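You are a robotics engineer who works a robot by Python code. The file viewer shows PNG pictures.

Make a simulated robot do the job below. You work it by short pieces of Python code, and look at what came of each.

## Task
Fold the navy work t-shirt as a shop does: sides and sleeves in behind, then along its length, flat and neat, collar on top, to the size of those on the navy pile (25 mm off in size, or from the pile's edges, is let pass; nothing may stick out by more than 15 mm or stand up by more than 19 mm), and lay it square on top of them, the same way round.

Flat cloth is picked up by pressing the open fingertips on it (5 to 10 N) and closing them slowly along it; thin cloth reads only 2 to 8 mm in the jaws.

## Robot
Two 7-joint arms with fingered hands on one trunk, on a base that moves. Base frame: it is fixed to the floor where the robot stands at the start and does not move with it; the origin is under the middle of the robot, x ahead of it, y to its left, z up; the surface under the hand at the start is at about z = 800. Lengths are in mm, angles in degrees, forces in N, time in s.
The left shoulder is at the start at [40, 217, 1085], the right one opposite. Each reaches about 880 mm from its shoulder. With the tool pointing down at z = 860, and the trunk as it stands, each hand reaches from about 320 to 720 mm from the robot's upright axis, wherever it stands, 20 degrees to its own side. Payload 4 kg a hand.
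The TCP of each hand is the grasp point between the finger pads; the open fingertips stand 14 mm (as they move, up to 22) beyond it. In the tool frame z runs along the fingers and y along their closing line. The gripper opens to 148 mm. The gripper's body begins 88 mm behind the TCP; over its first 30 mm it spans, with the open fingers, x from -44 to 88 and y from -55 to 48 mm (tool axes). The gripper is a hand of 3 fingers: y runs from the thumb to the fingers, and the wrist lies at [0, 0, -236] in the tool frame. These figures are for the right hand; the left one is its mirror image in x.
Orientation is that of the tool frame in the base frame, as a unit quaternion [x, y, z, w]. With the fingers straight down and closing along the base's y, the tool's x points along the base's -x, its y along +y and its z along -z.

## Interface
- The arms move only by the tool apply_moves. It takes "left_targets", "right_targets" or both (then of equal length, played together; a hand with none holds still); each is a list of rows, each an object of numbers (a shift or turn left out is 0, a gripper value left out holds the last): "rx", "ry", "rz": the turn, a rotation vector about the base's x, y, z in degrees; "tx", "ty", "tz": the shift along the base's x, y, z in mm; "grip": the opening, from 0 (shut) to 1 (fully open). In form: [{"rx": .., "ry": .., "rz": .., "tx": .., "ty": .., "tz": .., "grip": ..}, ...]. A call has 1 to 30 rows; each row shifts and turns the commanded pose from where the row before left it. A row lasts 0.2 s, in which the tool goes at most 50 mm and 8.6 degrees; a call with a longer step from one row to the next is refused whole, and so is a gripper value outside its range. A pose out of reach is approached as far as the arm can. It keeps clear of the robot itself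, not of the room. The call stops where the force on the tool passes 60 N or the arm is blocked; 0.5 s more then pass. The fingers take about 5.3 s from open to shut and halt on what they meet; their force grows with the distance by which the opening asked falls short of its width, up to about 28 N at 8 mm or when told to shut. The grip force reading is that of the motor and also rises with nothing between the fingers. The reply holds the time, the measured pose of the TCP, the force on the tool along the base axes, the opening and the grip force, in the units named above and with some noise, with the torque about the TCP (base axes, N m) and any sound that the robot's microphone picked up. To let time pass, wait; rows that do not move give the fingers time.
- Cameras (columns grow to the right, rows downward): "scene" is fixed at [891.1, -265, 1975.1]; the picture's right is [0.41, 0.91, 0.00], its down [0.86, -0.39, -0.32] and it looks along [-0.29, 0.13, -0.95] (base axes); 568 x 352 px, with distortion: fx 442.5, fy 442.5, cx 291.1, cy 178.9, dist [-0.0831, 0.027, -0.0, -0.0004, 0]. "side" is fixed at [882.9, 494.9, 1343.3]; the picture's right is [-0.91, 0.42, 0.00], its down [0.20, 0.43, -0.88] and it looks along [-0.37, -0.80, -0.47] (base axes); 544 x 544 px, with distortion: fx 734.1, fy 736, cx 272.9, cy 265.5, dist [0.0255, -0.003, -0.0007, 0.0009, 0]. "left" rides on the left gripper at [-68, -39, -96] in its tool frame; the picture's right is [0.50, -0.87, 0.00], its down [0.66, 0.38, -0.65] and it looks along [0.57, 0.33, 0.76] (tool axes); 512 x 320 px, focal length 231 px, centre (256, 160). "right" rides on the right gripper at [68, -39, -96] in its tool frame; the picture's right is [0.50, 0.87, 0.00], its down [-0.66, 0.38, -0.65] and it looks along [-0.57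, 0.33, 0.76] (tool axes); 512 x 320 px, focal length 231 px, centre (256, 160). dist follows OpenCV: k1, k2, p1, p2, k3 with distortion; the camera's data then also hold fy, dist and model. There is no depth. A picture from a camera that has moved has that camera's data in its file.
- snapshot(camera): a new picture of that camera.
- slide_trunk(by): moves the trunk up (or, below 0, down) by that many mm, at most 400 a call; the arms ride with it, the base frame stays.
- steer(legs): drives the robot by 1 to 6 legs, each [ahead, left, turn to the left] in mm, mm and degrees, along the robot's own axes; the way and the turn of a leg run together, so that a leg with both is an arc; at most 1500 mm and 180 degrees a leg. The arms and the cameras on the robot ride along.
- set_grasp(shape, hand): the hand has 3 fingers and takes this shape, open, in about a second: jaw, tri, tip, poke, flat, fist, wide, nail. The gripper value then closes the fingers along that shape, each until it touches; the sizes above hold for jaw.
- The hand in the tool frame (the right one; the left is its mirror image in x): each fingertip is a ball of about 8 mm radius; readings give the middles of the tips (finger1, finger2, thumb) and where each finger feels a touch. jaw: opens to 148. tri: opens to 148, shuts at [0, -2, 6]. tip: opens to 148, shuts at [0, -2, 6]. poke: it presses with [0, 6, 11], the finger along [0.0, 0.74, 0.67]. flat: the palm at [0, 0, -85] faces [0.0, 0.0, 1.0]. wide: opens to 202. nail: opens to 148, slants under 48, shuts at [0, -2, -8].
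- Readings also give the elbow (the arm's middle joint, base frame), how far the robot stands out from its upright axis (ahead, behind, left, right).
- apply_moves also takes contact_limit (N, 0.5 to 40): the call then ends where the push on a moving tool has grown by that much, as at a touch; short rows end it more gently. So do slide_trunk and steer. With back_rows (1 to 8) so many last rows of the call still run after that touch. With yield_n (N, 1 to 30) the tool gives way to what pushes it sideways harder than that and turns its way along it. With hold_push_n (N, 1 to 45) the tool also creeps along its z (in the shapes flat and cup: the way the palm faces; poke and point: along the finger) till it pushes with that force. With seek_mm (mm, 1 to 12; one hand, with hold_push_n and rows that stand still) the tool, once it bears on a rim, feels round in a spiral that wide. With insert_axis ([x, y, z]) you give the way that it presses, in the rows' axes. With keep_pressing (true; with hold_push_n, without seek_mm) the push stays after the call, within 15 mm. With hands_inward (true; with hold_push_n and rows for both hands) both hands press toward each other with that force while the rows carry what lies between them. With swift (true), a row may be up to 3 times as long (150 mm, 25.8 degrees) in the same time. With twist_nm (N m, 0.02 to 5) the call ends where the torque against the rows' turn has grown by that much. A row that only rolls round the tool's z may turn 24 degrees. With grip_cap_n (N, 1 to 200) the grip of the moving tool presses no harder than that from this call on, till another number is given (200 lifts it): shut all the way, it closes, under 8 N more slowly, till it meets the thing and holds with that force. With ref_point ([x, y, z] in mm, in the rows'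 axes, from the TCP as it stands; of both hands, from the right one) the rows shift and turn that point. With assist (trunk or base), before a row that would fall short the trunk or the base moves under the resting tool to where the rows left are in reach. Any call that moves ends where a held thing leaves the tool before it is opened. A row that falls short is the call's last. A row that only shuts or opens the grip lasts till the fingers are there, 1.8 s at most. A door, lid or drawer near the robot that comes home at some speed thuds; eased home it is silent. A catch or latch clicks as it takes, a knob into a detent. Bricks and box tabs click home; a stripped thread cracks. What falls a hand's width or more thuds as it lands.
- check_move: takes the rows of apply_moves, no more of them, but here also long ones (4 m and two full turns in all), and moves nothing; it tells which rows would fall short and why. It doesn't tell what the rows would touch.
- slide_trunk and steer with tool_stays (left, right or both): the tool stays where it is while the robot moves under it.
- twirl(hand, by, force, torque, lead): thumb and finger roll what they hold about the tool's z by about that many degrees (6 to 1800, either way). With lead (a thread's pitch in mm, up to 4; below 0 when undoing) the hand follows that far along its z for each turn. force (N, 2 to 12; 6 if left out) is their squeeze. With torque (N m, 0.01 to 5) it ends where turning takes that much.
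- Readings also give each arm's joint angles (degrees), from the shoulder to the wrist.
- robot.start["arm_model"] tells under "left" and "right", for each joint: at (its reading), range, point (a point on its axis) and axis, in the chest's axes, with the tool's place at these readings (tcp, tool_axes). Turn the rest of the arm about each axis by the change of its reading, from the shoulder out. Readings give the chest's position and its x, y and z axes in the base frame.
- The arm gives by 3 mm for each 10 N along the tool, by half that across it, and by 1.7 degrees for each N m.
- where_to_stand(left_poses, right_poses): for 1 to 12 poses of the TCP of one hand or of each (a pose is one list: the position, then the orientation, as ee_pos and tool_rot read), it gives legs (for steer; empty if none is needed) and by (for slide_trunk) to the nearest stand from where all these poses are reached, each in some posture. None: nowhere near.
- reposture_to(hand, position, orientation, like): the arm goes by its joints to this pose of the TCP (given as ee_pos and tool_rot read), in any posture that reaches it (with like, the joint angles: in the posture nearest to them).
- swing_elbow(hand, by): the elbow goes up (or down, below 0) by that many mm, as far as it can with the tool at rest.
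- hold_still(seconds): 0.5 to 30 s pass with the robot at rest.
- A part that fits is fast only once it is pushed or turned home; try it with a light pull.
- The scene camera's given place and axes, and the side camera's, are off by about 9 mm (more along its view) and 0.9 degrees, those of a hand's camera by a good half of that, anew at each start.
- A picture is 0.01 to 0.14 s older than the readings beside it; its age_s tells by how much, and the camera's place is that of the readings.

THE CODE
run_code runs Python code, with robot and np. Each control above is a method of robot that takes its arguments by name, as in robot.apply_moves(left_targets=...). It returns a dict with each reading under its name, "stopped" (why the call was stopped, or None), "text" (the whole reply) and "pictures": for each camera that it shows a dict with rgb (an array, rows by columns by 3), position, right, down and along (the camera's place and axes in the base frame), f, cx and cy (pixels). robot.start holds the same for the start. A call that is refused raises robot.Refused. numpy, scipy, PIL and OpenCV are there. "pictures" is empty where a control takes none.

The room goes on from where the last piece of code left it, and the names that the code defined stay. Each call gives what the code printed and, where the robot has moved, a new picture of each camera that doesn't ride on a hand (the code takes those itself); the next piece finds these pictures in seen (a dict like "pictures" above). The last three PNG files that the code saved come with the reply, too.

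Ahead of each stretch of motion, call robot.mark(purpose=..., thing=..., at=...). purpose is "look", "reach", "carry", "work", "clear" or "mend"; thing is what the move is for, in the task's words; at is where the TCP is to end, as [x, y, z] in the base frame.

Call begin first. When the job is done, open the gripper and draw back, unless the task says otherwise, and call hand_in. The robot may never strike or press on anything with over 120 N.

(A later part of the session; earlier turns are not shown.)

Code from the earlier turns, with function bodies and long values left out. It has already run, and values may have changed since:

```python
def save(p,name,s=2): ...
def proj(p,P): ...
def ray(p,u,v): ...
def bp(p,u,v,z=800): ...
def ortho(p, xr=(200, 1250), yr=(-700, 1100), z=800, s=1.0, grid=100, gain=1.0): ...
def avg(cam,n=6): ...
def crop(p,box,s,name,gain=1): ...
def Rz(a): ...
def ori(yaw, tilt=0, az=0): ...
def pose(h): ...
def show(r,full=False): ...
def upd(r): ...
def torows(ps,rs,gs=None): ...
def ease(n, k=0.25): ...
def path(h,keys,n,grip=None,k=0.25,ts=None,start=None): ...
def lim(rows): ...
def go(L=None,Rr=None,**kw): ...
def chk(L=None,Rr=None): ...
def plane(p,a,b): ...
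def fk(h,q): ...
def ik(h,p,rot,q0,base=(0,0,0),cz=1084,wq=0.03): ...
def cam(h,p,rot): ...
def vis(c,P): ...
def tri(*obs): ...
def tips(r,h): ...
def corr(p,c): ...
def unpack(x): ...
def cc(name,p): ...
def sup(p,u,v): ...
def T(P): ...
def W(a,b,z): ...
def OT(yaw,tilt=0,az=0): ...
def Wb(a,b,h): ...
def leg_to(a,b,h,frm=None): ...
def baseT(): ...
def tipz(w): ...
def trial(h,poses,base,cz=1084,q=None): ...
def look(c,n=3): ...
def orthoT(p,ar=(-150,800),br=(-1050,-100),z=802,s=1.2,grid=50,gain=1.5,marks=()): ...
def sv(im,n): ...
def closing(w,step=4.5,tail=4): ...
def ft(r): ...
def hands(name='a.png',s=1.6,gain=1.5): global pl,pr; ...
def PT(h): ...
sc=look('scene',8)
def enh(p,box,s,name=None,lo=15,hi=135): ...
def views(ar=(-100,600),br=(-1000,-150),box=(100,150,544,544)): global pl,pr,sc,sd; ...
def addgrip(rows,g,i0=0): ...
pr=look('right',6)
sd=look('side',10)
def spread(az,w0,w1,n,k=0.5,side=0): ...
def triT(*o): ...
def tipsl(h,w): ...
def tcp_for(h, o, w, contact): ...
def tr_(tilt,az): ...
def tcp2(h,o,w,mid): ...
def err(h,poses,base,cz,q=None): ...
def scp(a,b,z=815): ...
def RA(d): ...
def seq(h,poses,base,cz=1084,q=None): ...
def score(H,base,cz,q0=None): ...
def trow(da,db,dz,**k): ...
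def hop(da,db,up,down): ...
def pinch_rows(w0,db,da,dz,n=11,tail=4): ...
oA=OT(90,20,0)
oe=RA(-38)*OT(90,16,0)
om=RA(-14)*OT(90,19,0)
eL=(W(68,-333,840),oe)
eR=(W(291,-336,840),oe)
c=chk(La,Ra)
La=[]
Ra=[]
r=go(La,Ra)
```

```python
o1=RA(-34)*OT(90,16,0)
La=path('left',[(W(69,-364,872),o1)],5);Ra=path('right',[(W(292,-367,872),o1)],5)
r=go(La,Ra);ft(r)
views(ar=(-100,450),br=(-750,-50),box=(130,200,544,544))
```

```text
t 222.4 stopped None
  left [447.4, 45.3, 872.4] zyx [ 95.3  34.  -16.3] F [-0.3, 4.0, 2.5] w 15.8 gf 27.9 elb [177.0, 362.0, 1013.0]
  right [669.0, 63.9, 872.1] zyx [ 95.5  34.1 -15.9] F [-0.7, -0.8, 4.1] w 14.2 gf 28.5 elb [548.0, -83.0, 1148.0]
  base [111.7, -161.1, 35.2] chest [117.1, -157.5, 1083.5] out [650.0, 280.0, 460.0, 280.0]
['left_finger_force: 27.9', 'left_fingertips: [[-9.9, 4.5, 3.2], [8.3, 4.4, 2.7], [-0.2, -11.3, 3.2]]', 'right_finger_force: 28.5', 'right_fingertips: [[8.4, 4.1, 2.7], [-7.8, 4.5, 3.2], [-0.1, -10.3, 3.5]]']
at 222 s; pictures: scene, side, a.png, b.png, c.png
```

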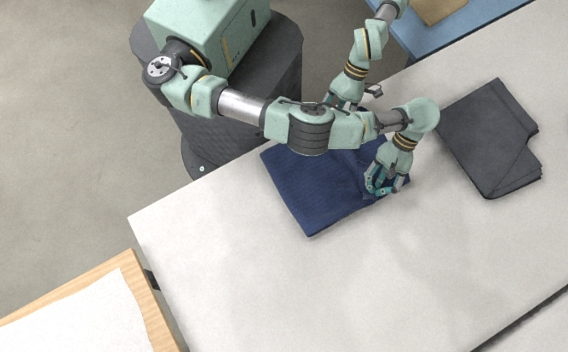

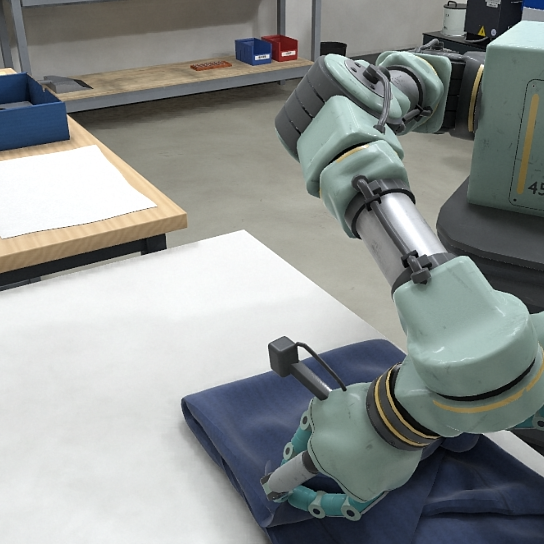

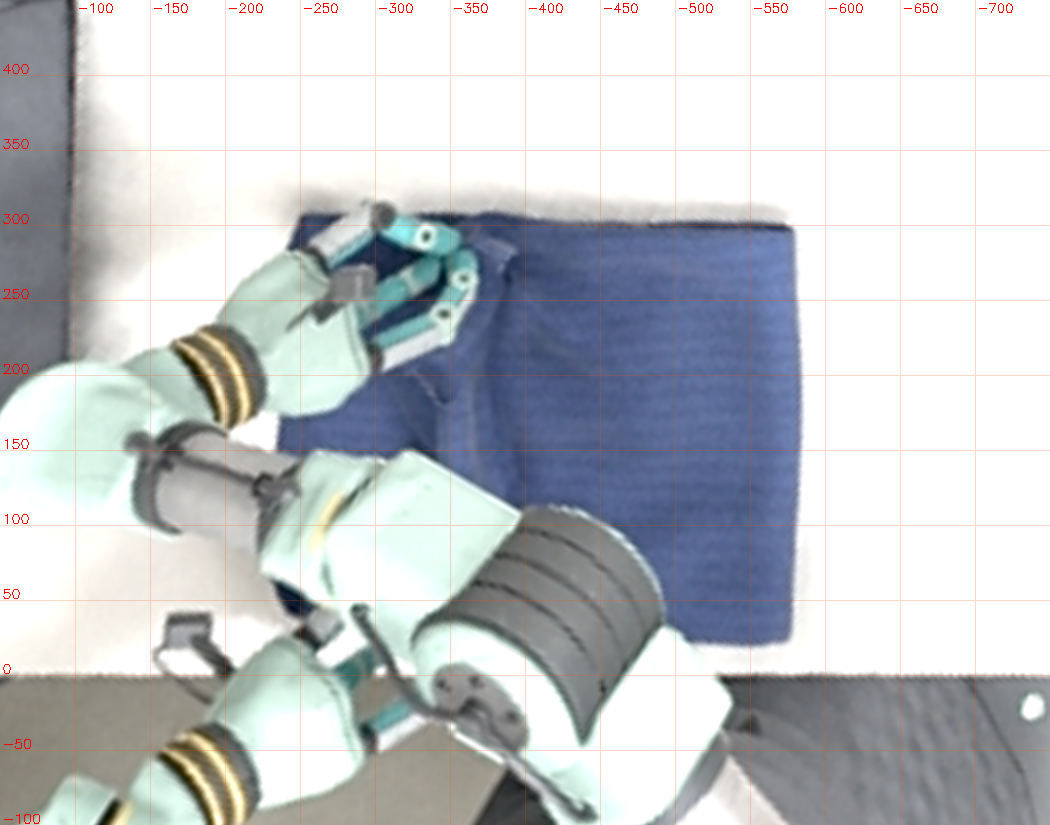

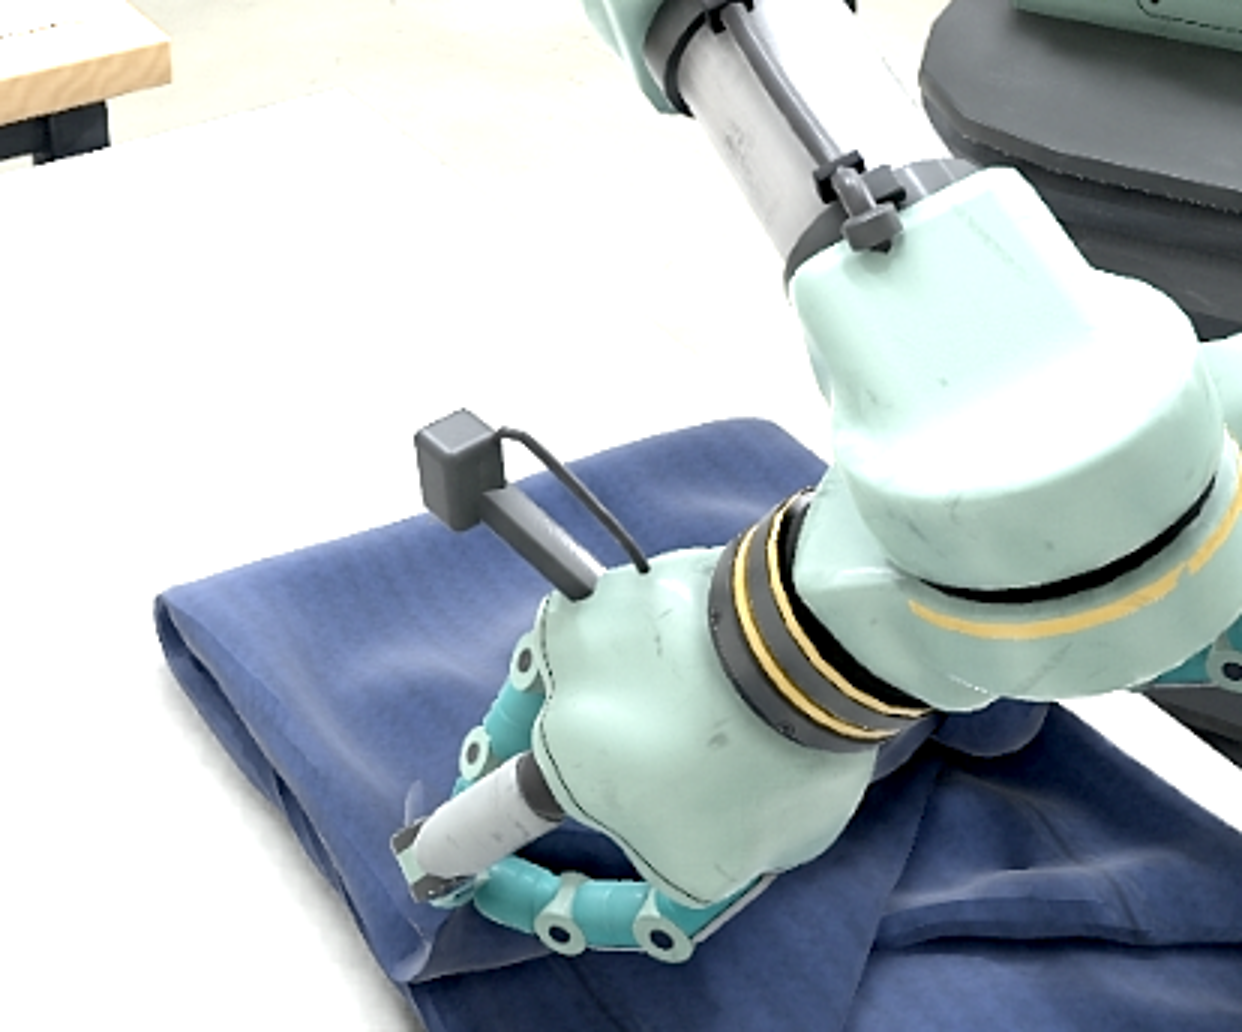

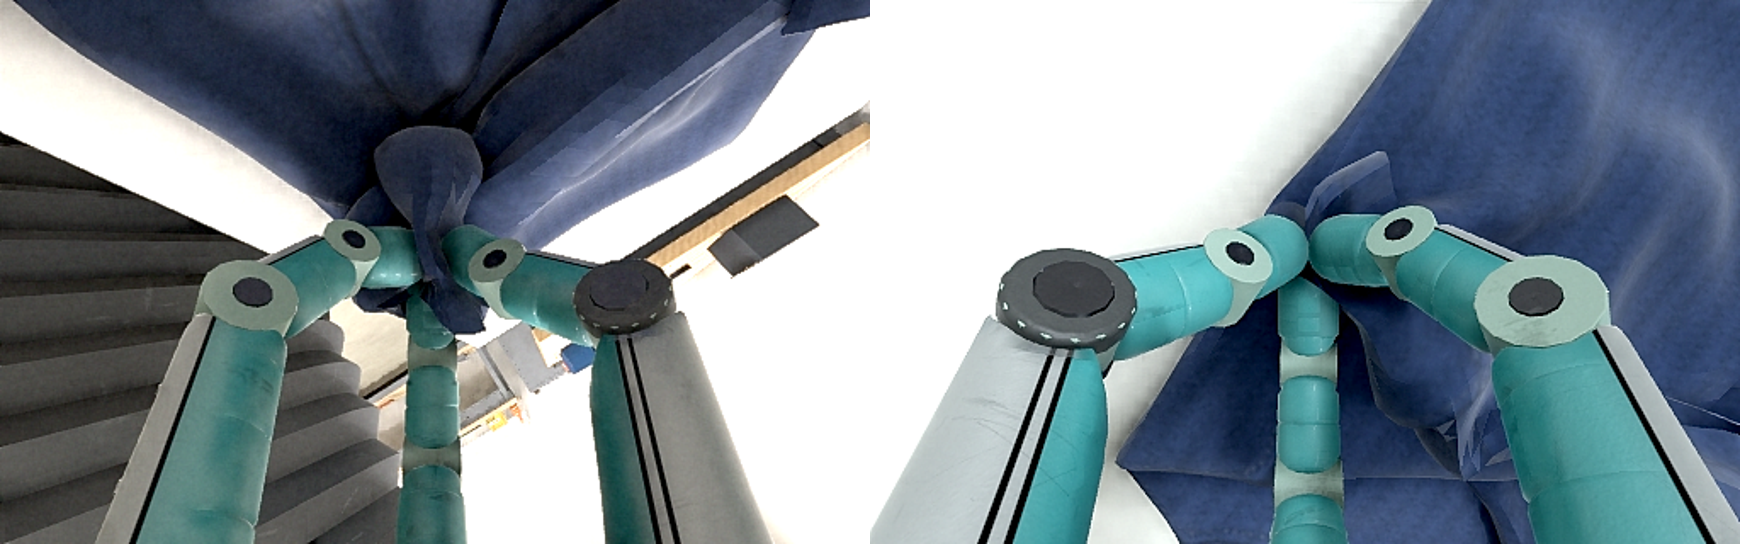

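```python
o2=RA(-16)*OT(90,18,0)
La=path('left',[(W(70,-440,955),RA(-24)*OT(90,17,0)),(W(72,-490,1018),o2)],9);Ra=path('right',[(W(292,-440,957),RA(-24)*OT(90,17,0)),(W(294,-490,1022),o2)],9)
print(lim(La),lim(Ra));c=chk(La,Ra)
if 'every row is in reach' in c['text']:
    r=go(La,Ra);ft(r)
    views(ar=(-100,450),br=(-750,-50),box=(130,130,544,544))
```

```text
(np.float64(26.1), np.float64(2.6)) (np.float64(26.3), np.float64(2.6))
every row is in reach
left fingertips at the last pose, as now bent (base frame): [[457.0, -73.0, 1011.0], [460.0, -88.0, 1017.0], [474.0, -79.0, 1017.0]]
right fingertips at the last pose, as now bent (base frame): [[681.0, -67.0, 1020.0], [680.0, -52.0, 1016.0], [694.0, -57.0, 1022.0]]
t 225.5 stopped None
  left [462.6, -79.8, 1017.3] zyx [ 95.7  15.6 -17.7] F [-0.2, 2.7, 3.0] w 15.8 gf 27.8 elb [309.0, 238.0, 1190.0]
  right [683.6, -58.7, 1022.2] zyx [ 95.5  16.1 -17.9] F [-1.1, -1.0, 3.5] w 14.2 gf 27.6 elb [593.0, -285.0, 1257.0]
  base [111.7, -161.1, 35.2] chest [117.8, -159.2, 1083.5] out [570.0, 280.0, 280.0, 460.0]
['left_finger_force: 27.8', 'left_fingertips: [[-9.9, 4.5, 3.2], [8.3, 4.4, 2.7], [-0.2, -11.3, 3.2]]', 'right_finger_force: 27.6', 'right_fingertips: [[8.4, 4.1, 2.7], [-7.8, 4.5, 3.2], [-0.1, -10.3, 3.5]]']
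at 226 s; pictures: scene, side, a.png, b.png, c.png
```

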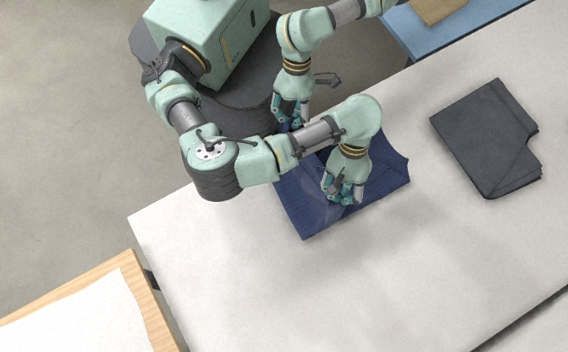

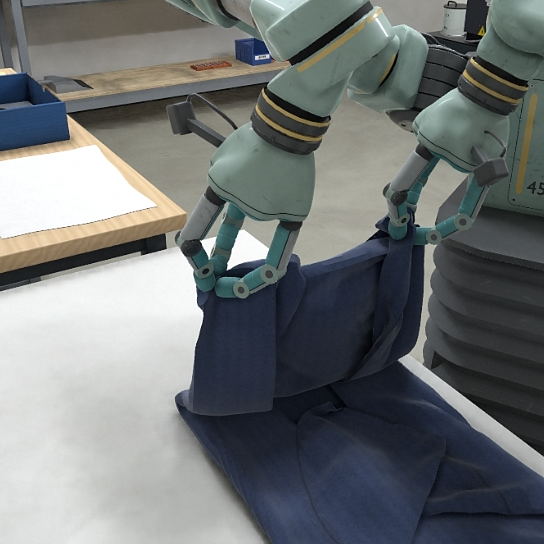

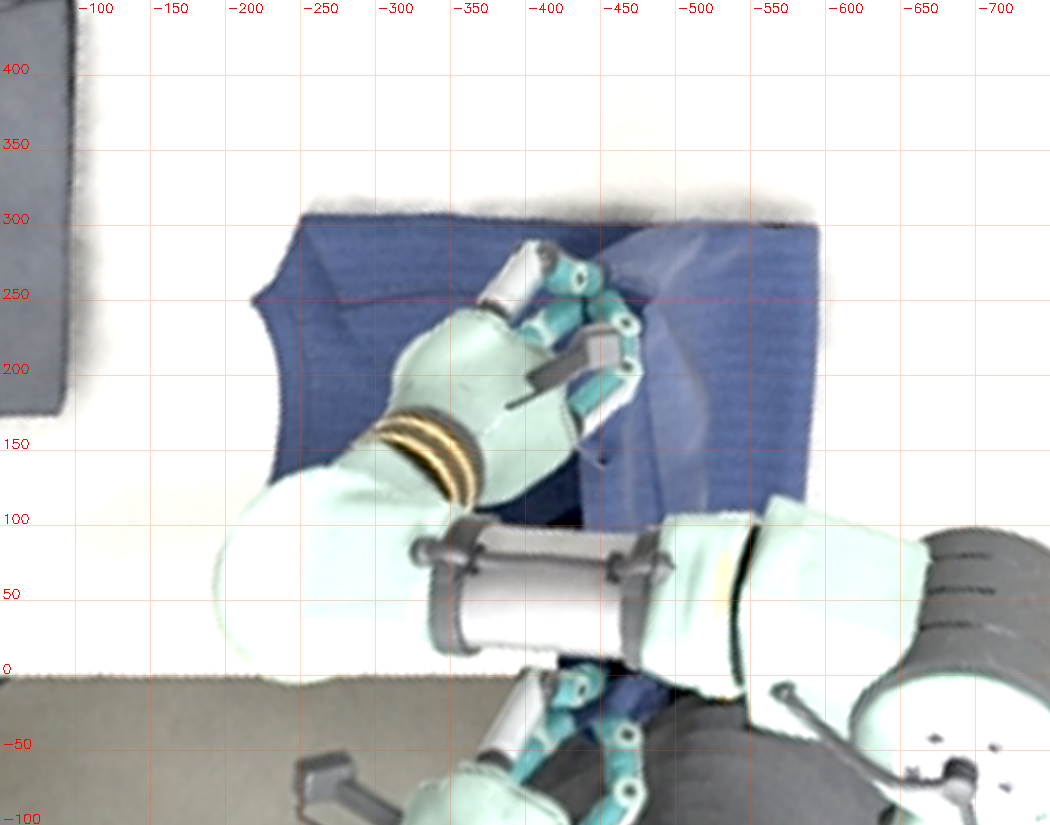

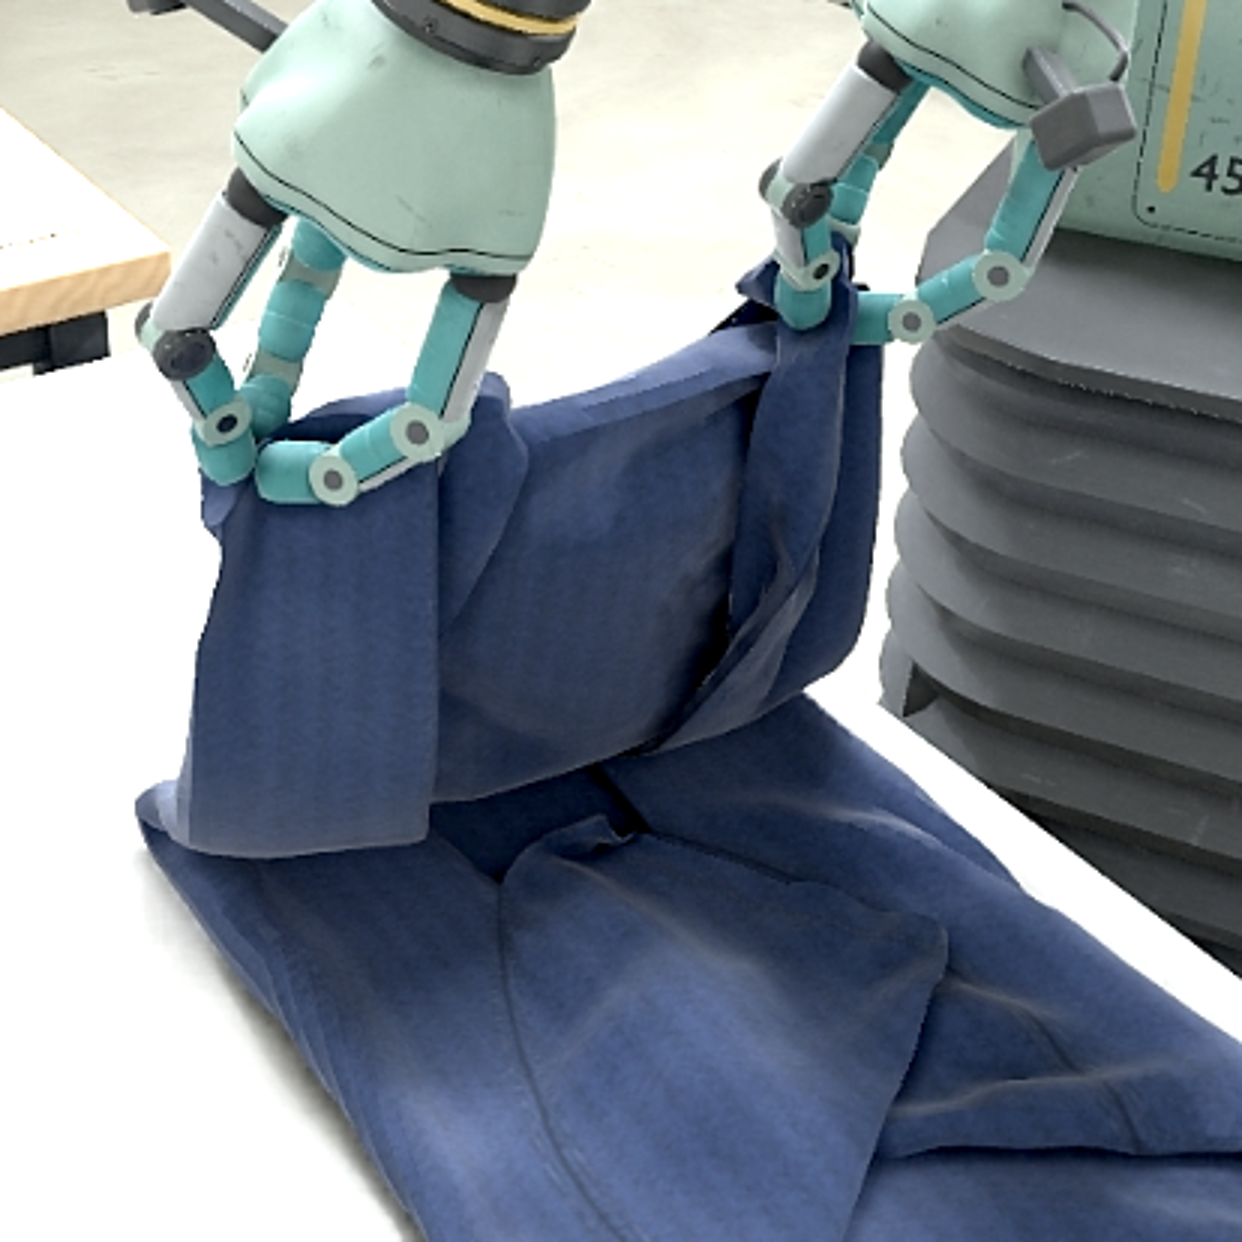

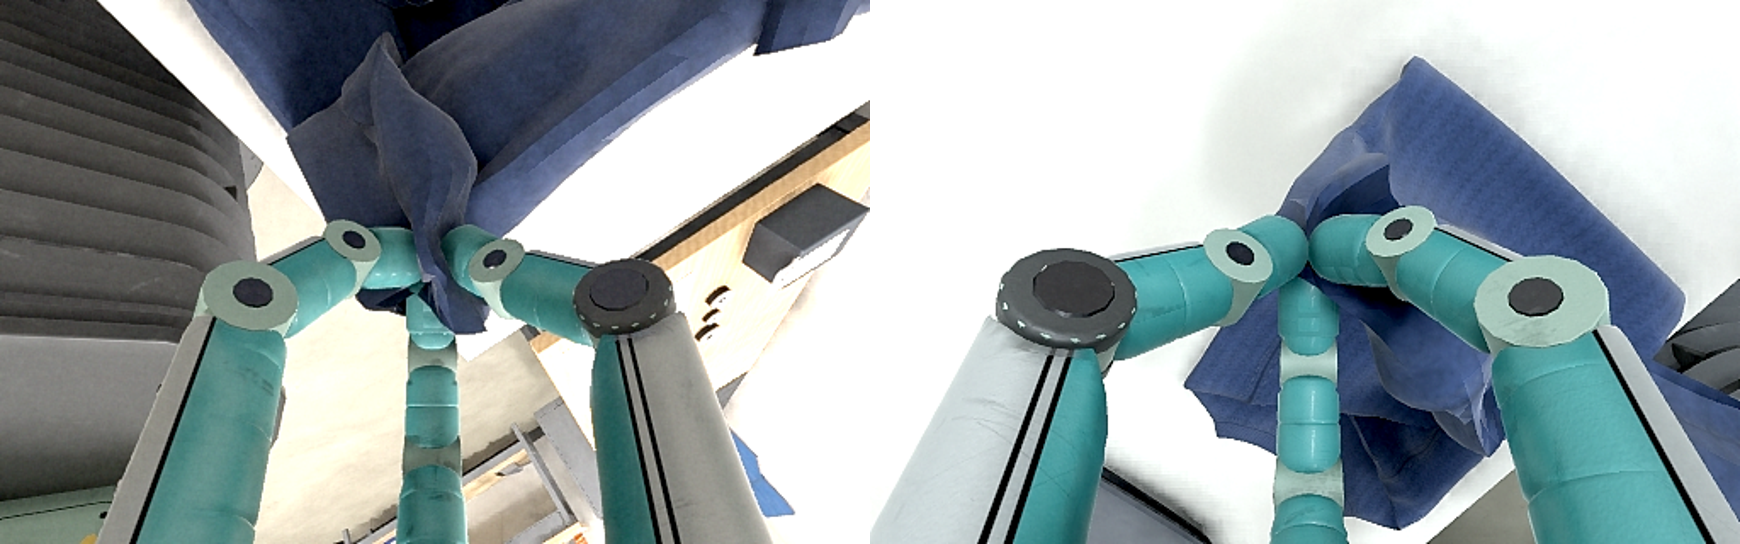

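```python
sv(orthoT(pr,(-20,340),(-650,-180),z=812,s=2.5,grid=20,gain=1.3),'a.png')
print(T(bp(pr,(1413-870)/1.7,57/1.7,815)),T(bp(pr,(1686-870)/1.7,305/1.7,815)))
print(triT((pr,(1413-870)/1.7,58/1.7),(sc,*proj(sc,W(299,-596,802)))), triT((pr,(1413-870)/1.7,58/1.7),(sd,130+137/3,130+805/3)))
```

```text
[ 303.47645722 -594.80646734  815.        ] [  26.48542404 -572.80125005  815.        ]
(array([ 301.8, -596.1,  810.1]), [1.6, 1.6]) (array([ 303.7, -594. ,  817.6]), [0.6, 0.6])
at 226 s; pictures: a.png
```

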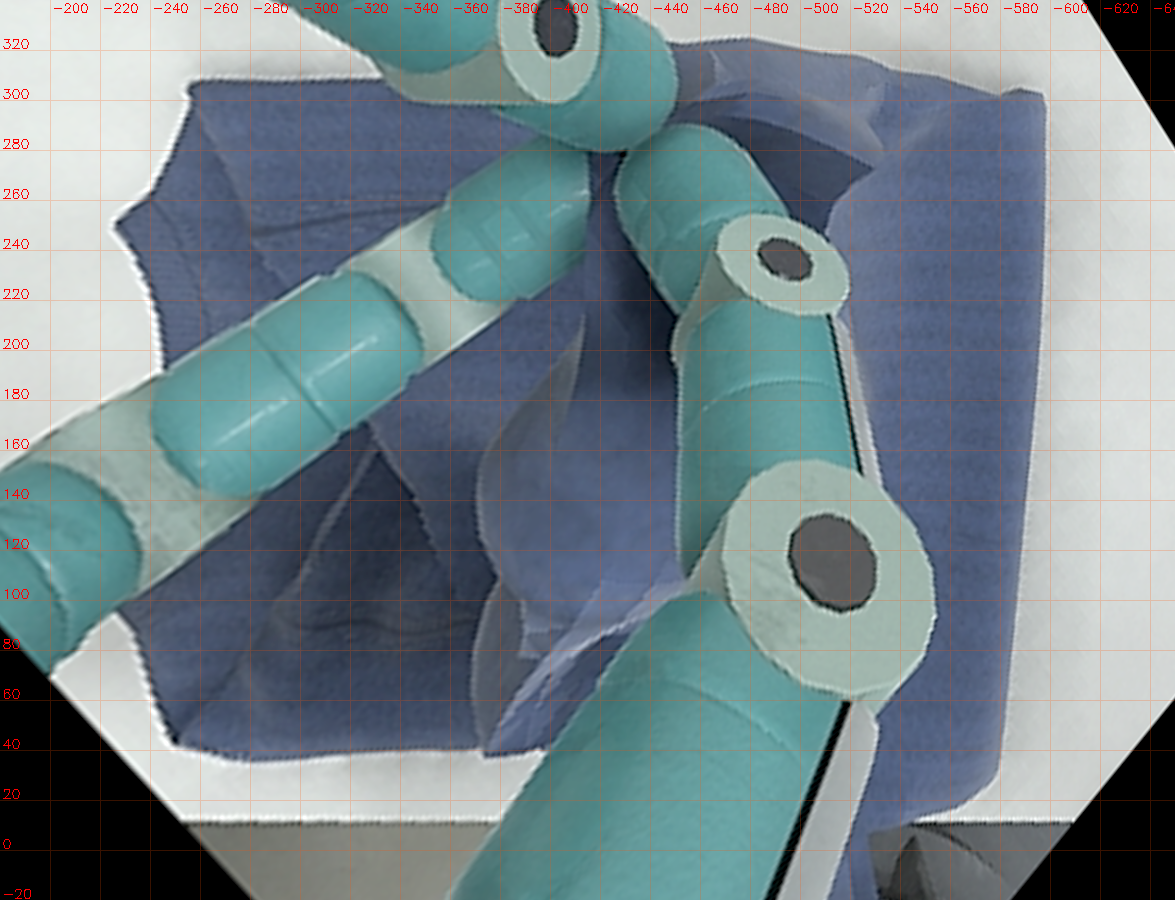

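```python
o3=RA(-22)*OT(90,17,0)
La=path('left',[(W(73,-455,1012),o2),(W(75,-410,962),o3)],7);Ra=path('right',[(W(295,-440,1024),o2),(W(296,-388,968),o3)],7)
print(lim(La),lim(Ra));c=chk(La,Ra)
if 'every row is in reach' in c['text']:
    r=go(La,Ra)
    views(ar=(-100,450),br=(-750,-50),box=(130,130,544,544))
    sv(orthoT(pr,(-20,340),(-650,-180),z=812,s=2.5,grid=20,gain=1.3),'c.png')
```

```text
(np.float64(19.9), np.float64(1.6)) (np.float64(25.9), np.float64(1.7))
every row is in reach
left fingertips at the last pose, as now bent (base frame): [[452.0, 7.0, 955.0], [454.0, -8.0, 962.0], [469.0, 1.0, 962.0]]
right fingertips at the last pose, as now bent (base frame): [[673.0, 35.0, 967.0], [671.0, 50.0, 961.0], [685.0, 45.0, 968.0]]
t 228.8 stopped None
  left [456.5, 1.0, 962.4] zyx [ 95.7  22.  -16.9] F [-0.5, 2.9, 3.1] w 15.8 gf 27.6 elb [253.0, 319.0, 1117.0]
  right [674.5, 44.4, 967.8] zyx [ 95.4  21.8 -17.6] F [-0.9, -1.5, 4.1] w 14.2 gf 28.0 elb [574.0, -159.0, 1219.0]
  base [111.7, -161.1, 35.2] chest [117.5, -158.2, 1083.3] out [630.0, 280.0, 380.0, 340.0]
at 229 s; pictures: scene, side, a.png, b.png, c.png
```

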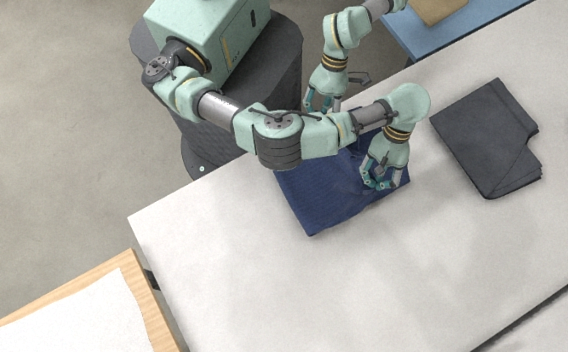

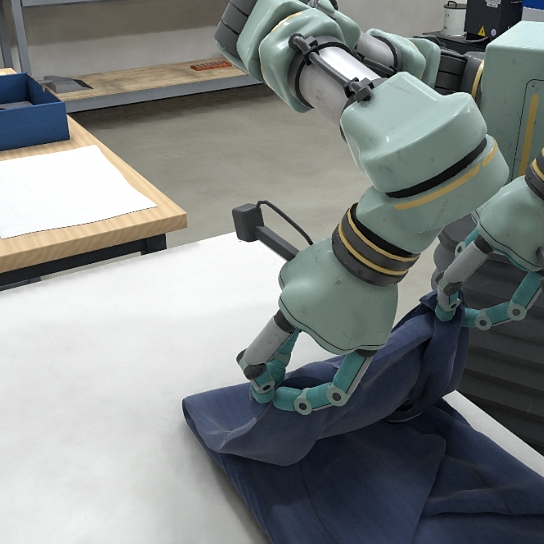

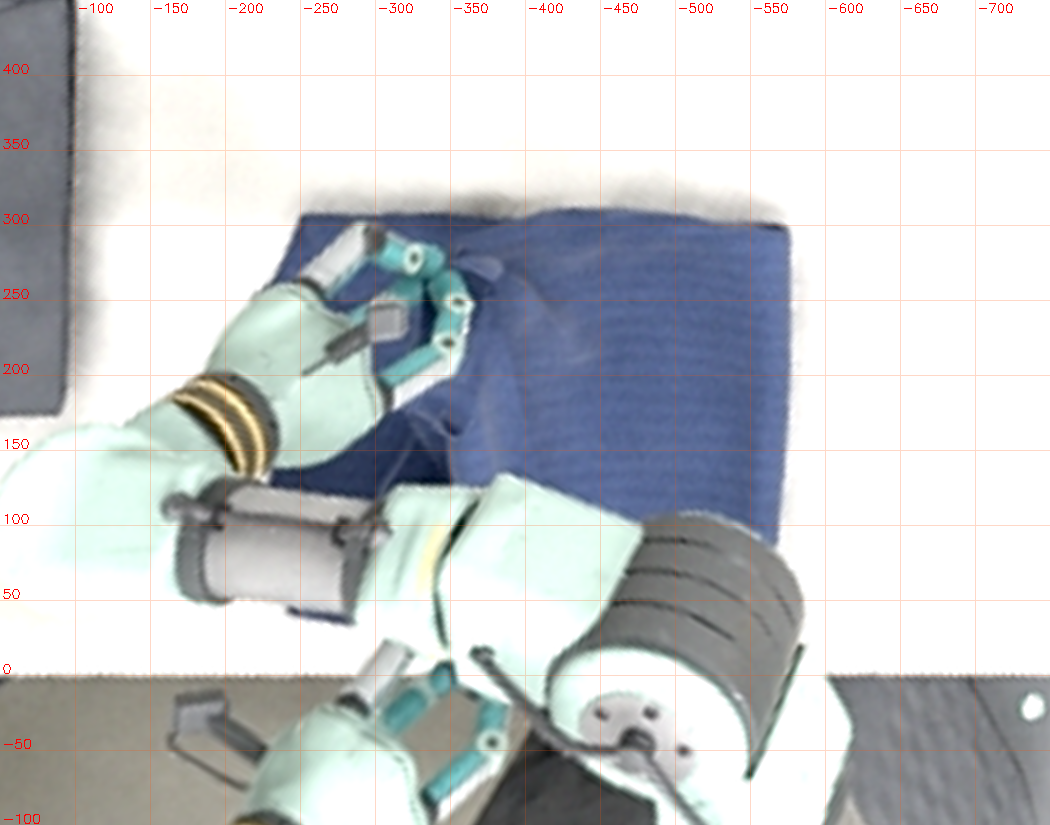

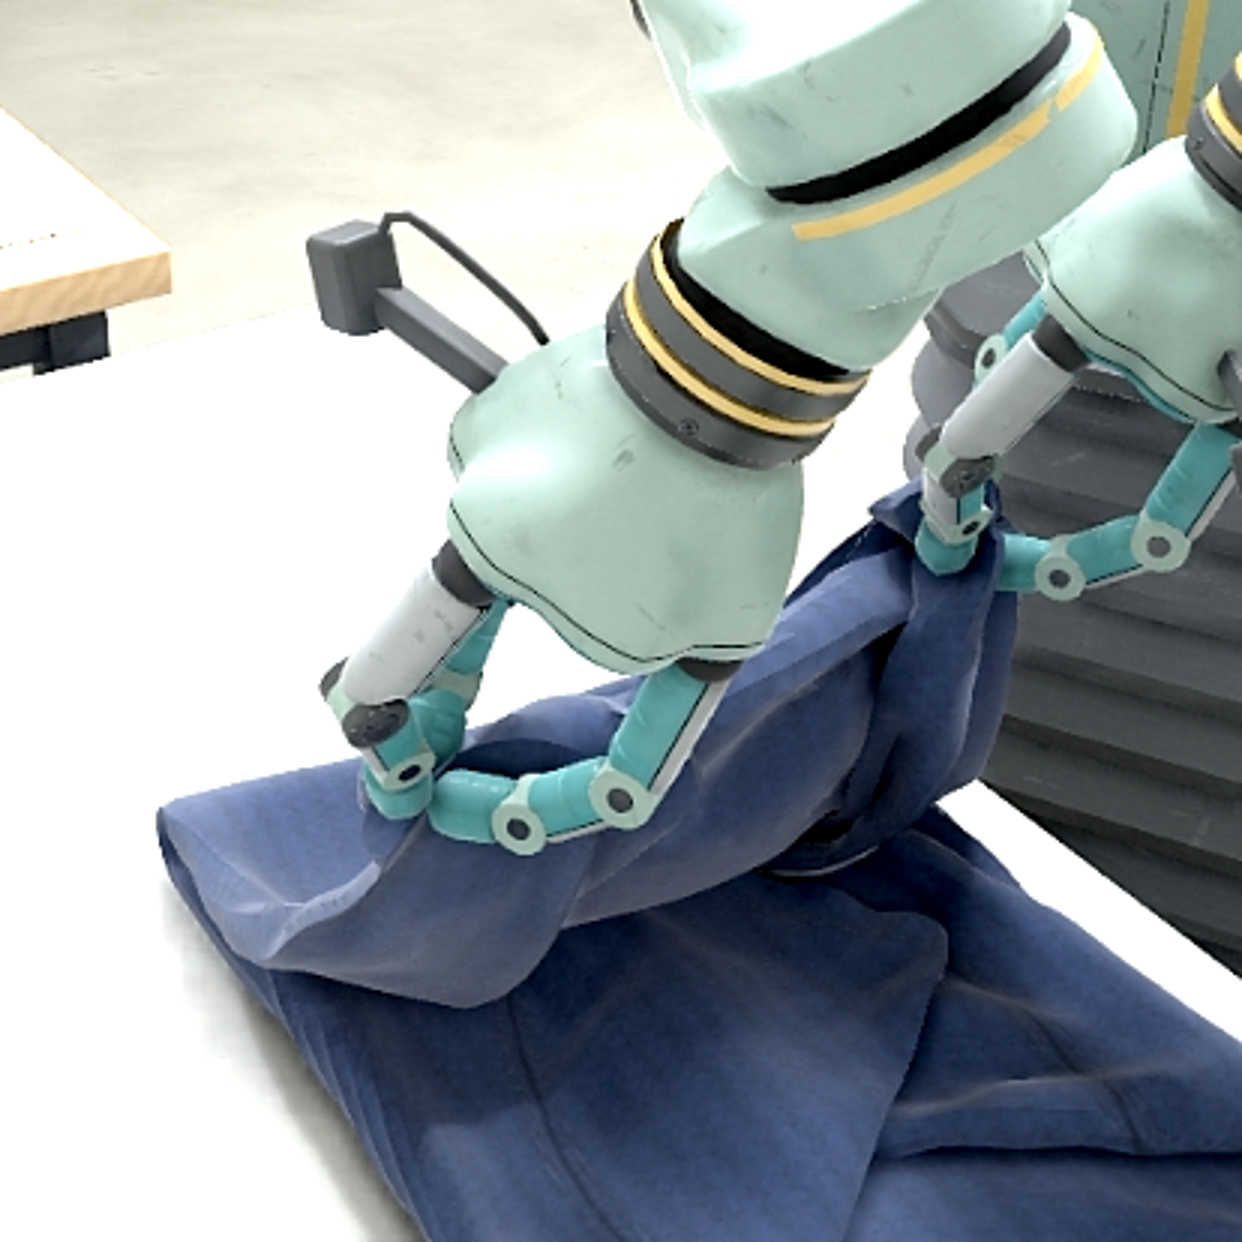

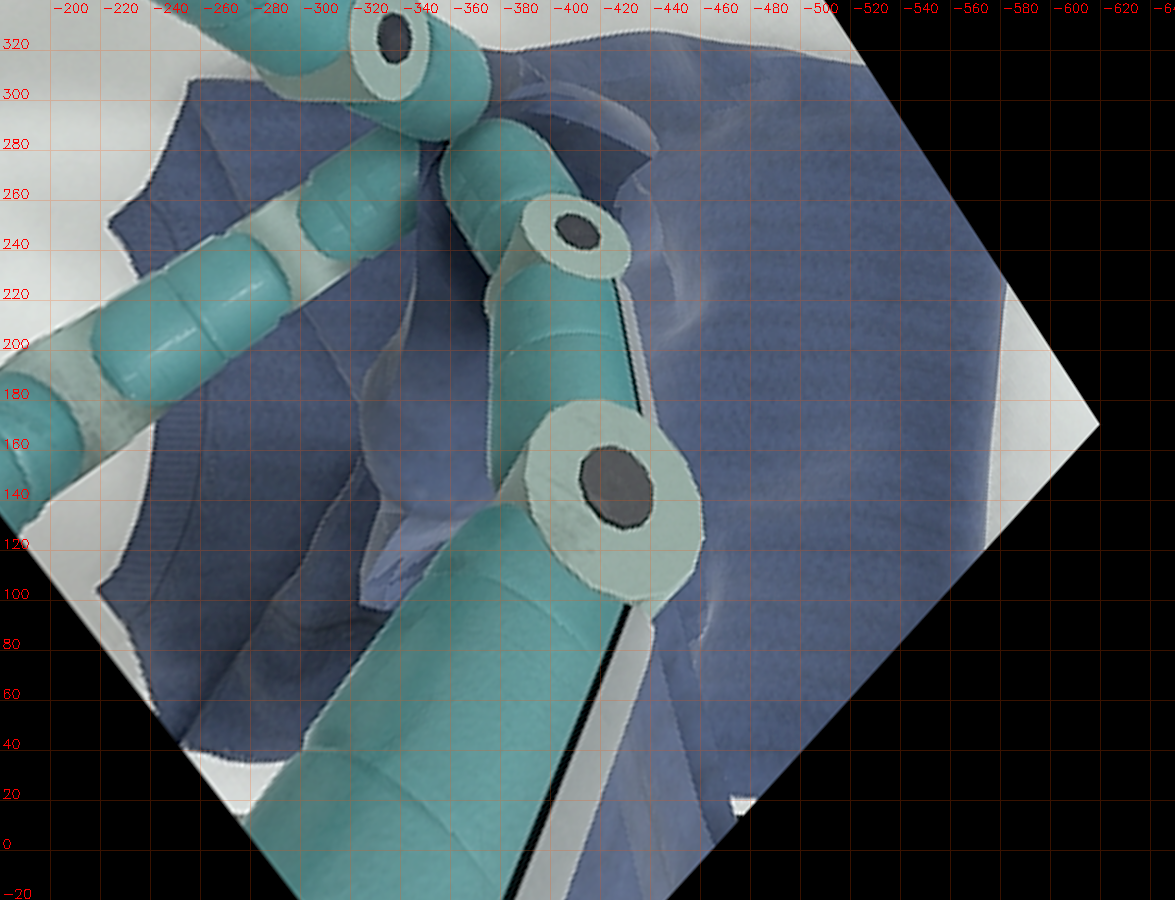

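```python
o4=RA(-30)*OT(90,16,0)
La=path('left',[(W(76,-366,912),o4),(W(77,-316,843),oe)],9);Ra=path('right',[(W(291,-340,930),o4),(W(288,-278,843),oe)],9)
print(lim(La),lim(Ra));c=chk(La,Ra)
if 'every row is in reach' in c['text']:
    r=go(La,Ra)
    views(ar=(-100,450),br=(-750,-50),box=(130,230,544,544))
```

```text
(np.float64(20.6), np.float64(2.5)) (np.float64(23.0), np.float64(3.1))
right hand would fall short: row 7, 8, 9 (row 7: joint 2 at its end (1 is at the shoulder); short by 16.0 mm and 1.0 degrees; no clear posture reaches the last pose from here; it does with the base 100.0 mm ahead and 0.0 to the left; it does with the tool turned by [28.0, 8.0, 6.0] degrees about the base axes; with assist the robot looks for a place from which the rows are in reach)
left fingertips at the last pose, as now bent (base frame): [[446.0, 97.0, 834.0], [448.0, 85.0, 845.0], [462.0, 94.0, 842.0]]
right fingertips at the last pose, as now bent (base frame): [[655.0, 143.0, 845.0], [654.0, 155.0, 835.0], [667.0, 153.0, 843.0]]
at 229 s; pictures: scene, side
```

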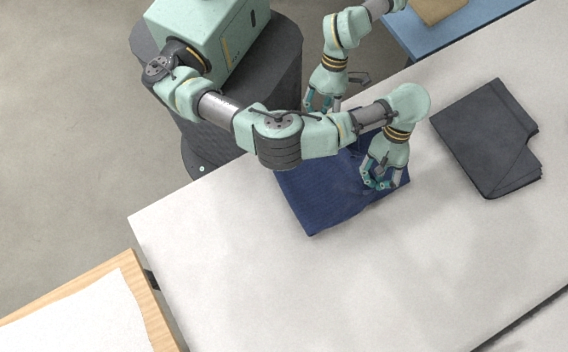

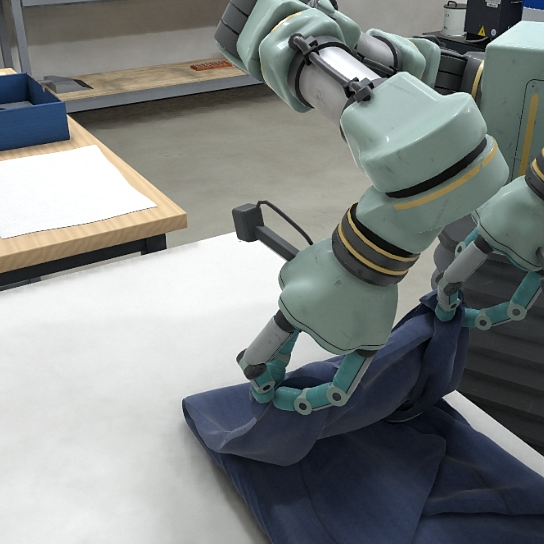

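```python
for tl,ft_ in ((24,17),(20,17),(16,17),(12,17)):
    oeR=RA(-tl)*OT(90,ft_,0)
    Ra=path('right',[(W(291,-340,930),RA(-(22+tl)/2)*OT(90,17,0)),(W(288,-278,840),oeR)],9)
    c=robot.check_move(left_targets=La,right_targets=Ra)
    if 'every row is in reach' in c['text']: break
print(tl,c['text'])
if 'every row is in reach' in c['text']:
    r=go(La,Ra)
    views(ar=(-100,450),br=(-750,-50),box=(130,230,544,544))
```

```text
24 every row is in reach
left fingertips at the last pose, as now bent (base frame): [[446.0, 97.0, 834.0], [448.0, 85.0, 845.0], [462.0, 94.0, 842.0]]
right fingertips at the last pose, as now bent (base frame): [[655.0, 143.0, 839.0], [654.0, 157.0, 833.0], [668.0, 153.0, 840.0]]
t 232.5 stopped None
  left [451.0, 93.6, 842.6] zyx [ 95.3  38.2 -16.3] F [-0.7, 4.0, 2.8] w 15.8 gf 27.8 elb [135.0, 372.0, 986.0]
  right [657.5, 152.8, 839.3] zyx [ 95.6  24.1 -17. ] F [-1.0, -1.1, 4.3] w 14.2 gf 28.5 elb [503.0, -31.0, 1100.0]
  base [111.7, -161.1, 35.2] chest [116.8, -157.0, 1083.3] out [680.0, 280.0, 490.0, 280.0]
at 233 s; pictures: scene, side, a.png, b.png, c.png
```

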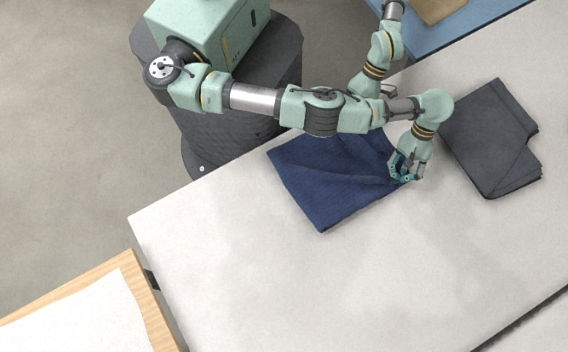

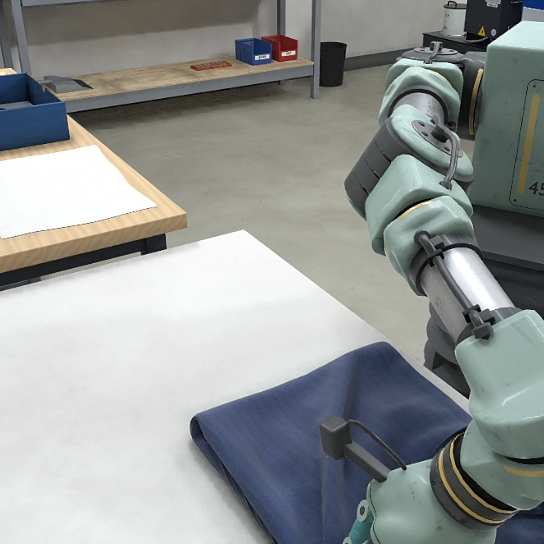

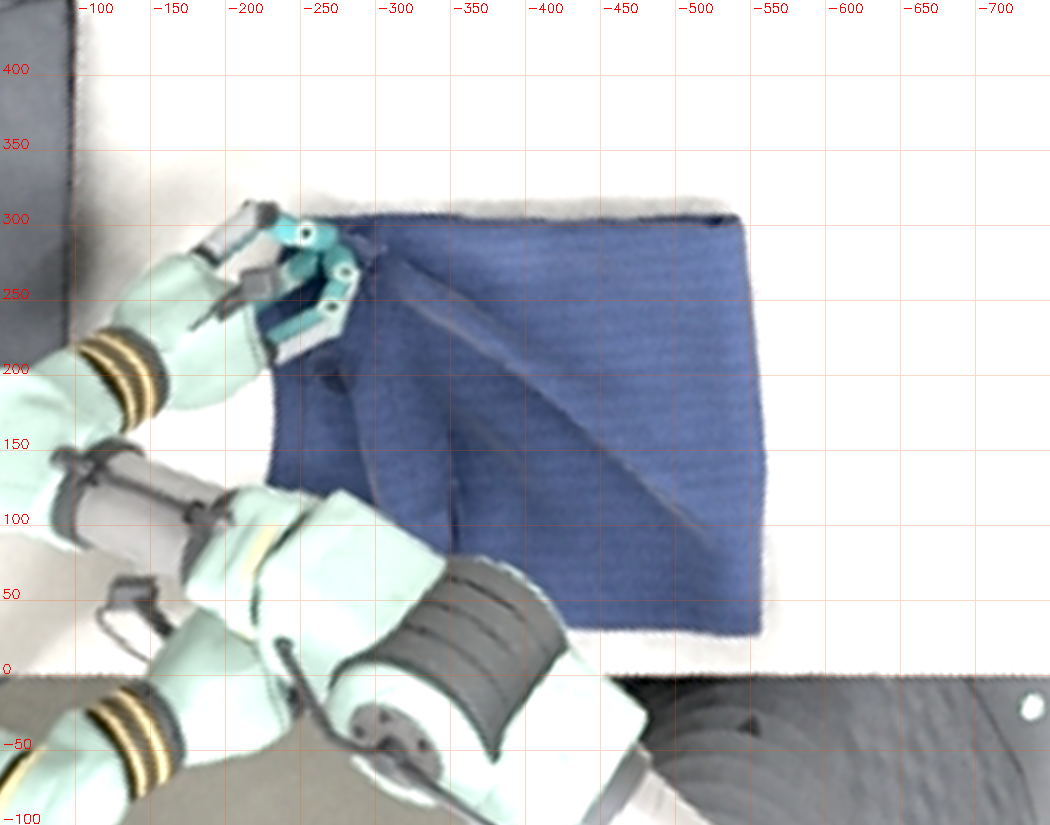

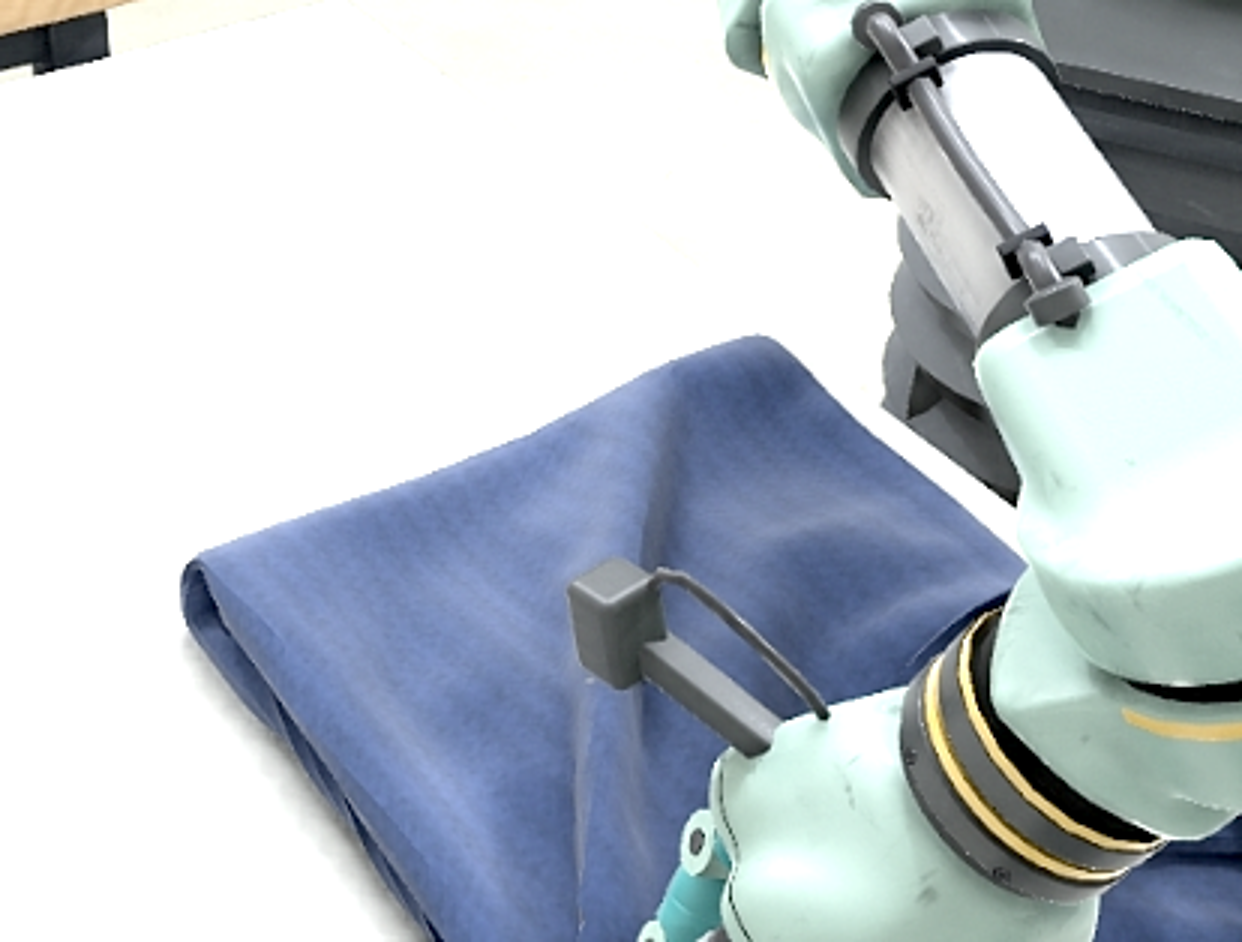

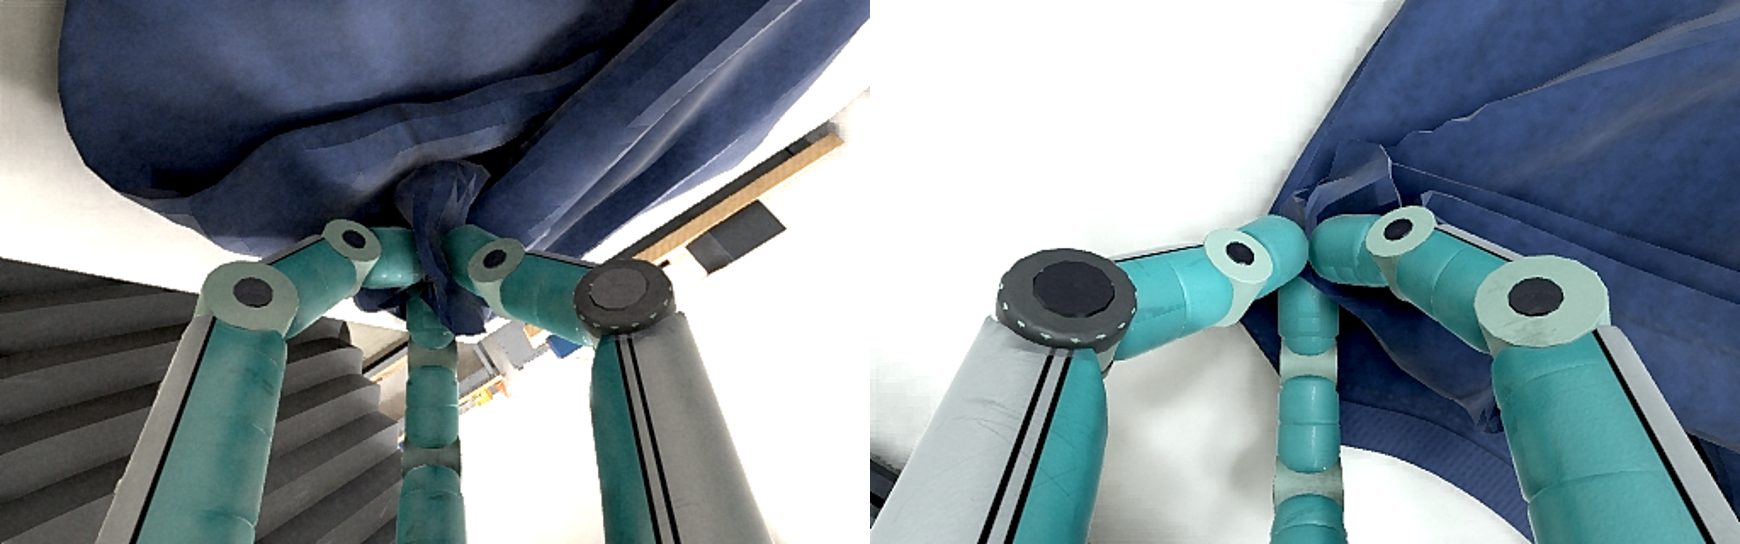

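```python
robot.mark(purpose='mend',thing='navy work t-shirt',at=[float(x) for x in W(77,-316,843)])
La=path('left',[(W(76,-385,920),o4),(W(75,-445,992),o3)],9);Ra=path('right',[(W(290,-380,920),o3),(W(291,-462,1000),o2)],9)
print(lim(La),lim(Ra));c=chk(La,Ra)
if 'every row is in reach' in c['text']:
    r=go(La,Ra)
    views(ar=(-100,450),br=(-750,-50),box=(130,130,544,544))
    sv(orthoT(pr,(-20,340),(-650,-180),z=812,s=2.5,grid=20,gain=1.3),'c.png')
```

```text
(np.float64(26.7), np.float64(2.3)) (np.float64(33.2), np.float64(1.8))
every row is in reach
left fingertips at the last pose, as now bent (base frame): [[456.0, -28.0, 985.0], [458.0, -44.0, 992.0], [472.0, -34.0, 992.0]]
right fingertips at the last pose, as now bent (base frame): [[675.0, -40.0, 999.0], [674.0, -25.0, 994.0], [688.0, -30.0, 1001.0]]
t 235.7 stopped None
  left [461.0, -35.0, 991.7] zyx [ 95.6  21.8 -16.8] F [-0.1, 3.1, 2.8] w 15.8 gf 28.1 elb [279.0, 292.0, 1140.0]
  right [677.5, -31.5, 1001.1] zyx [ 95.8  16.2 -17.6] F [-1.1, -1.6, 4.0] w 14.2 gf 27.6 elb [597.0, -258.0, 1243.0]
  base [111.7, -161.1, 35.2] chest [117.7, -158.8, 1082.9] out [580.0, 280.0, 340.0, 430.0]
at 236 s; pictures: scene, side, a.png, b.png, c.png
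```

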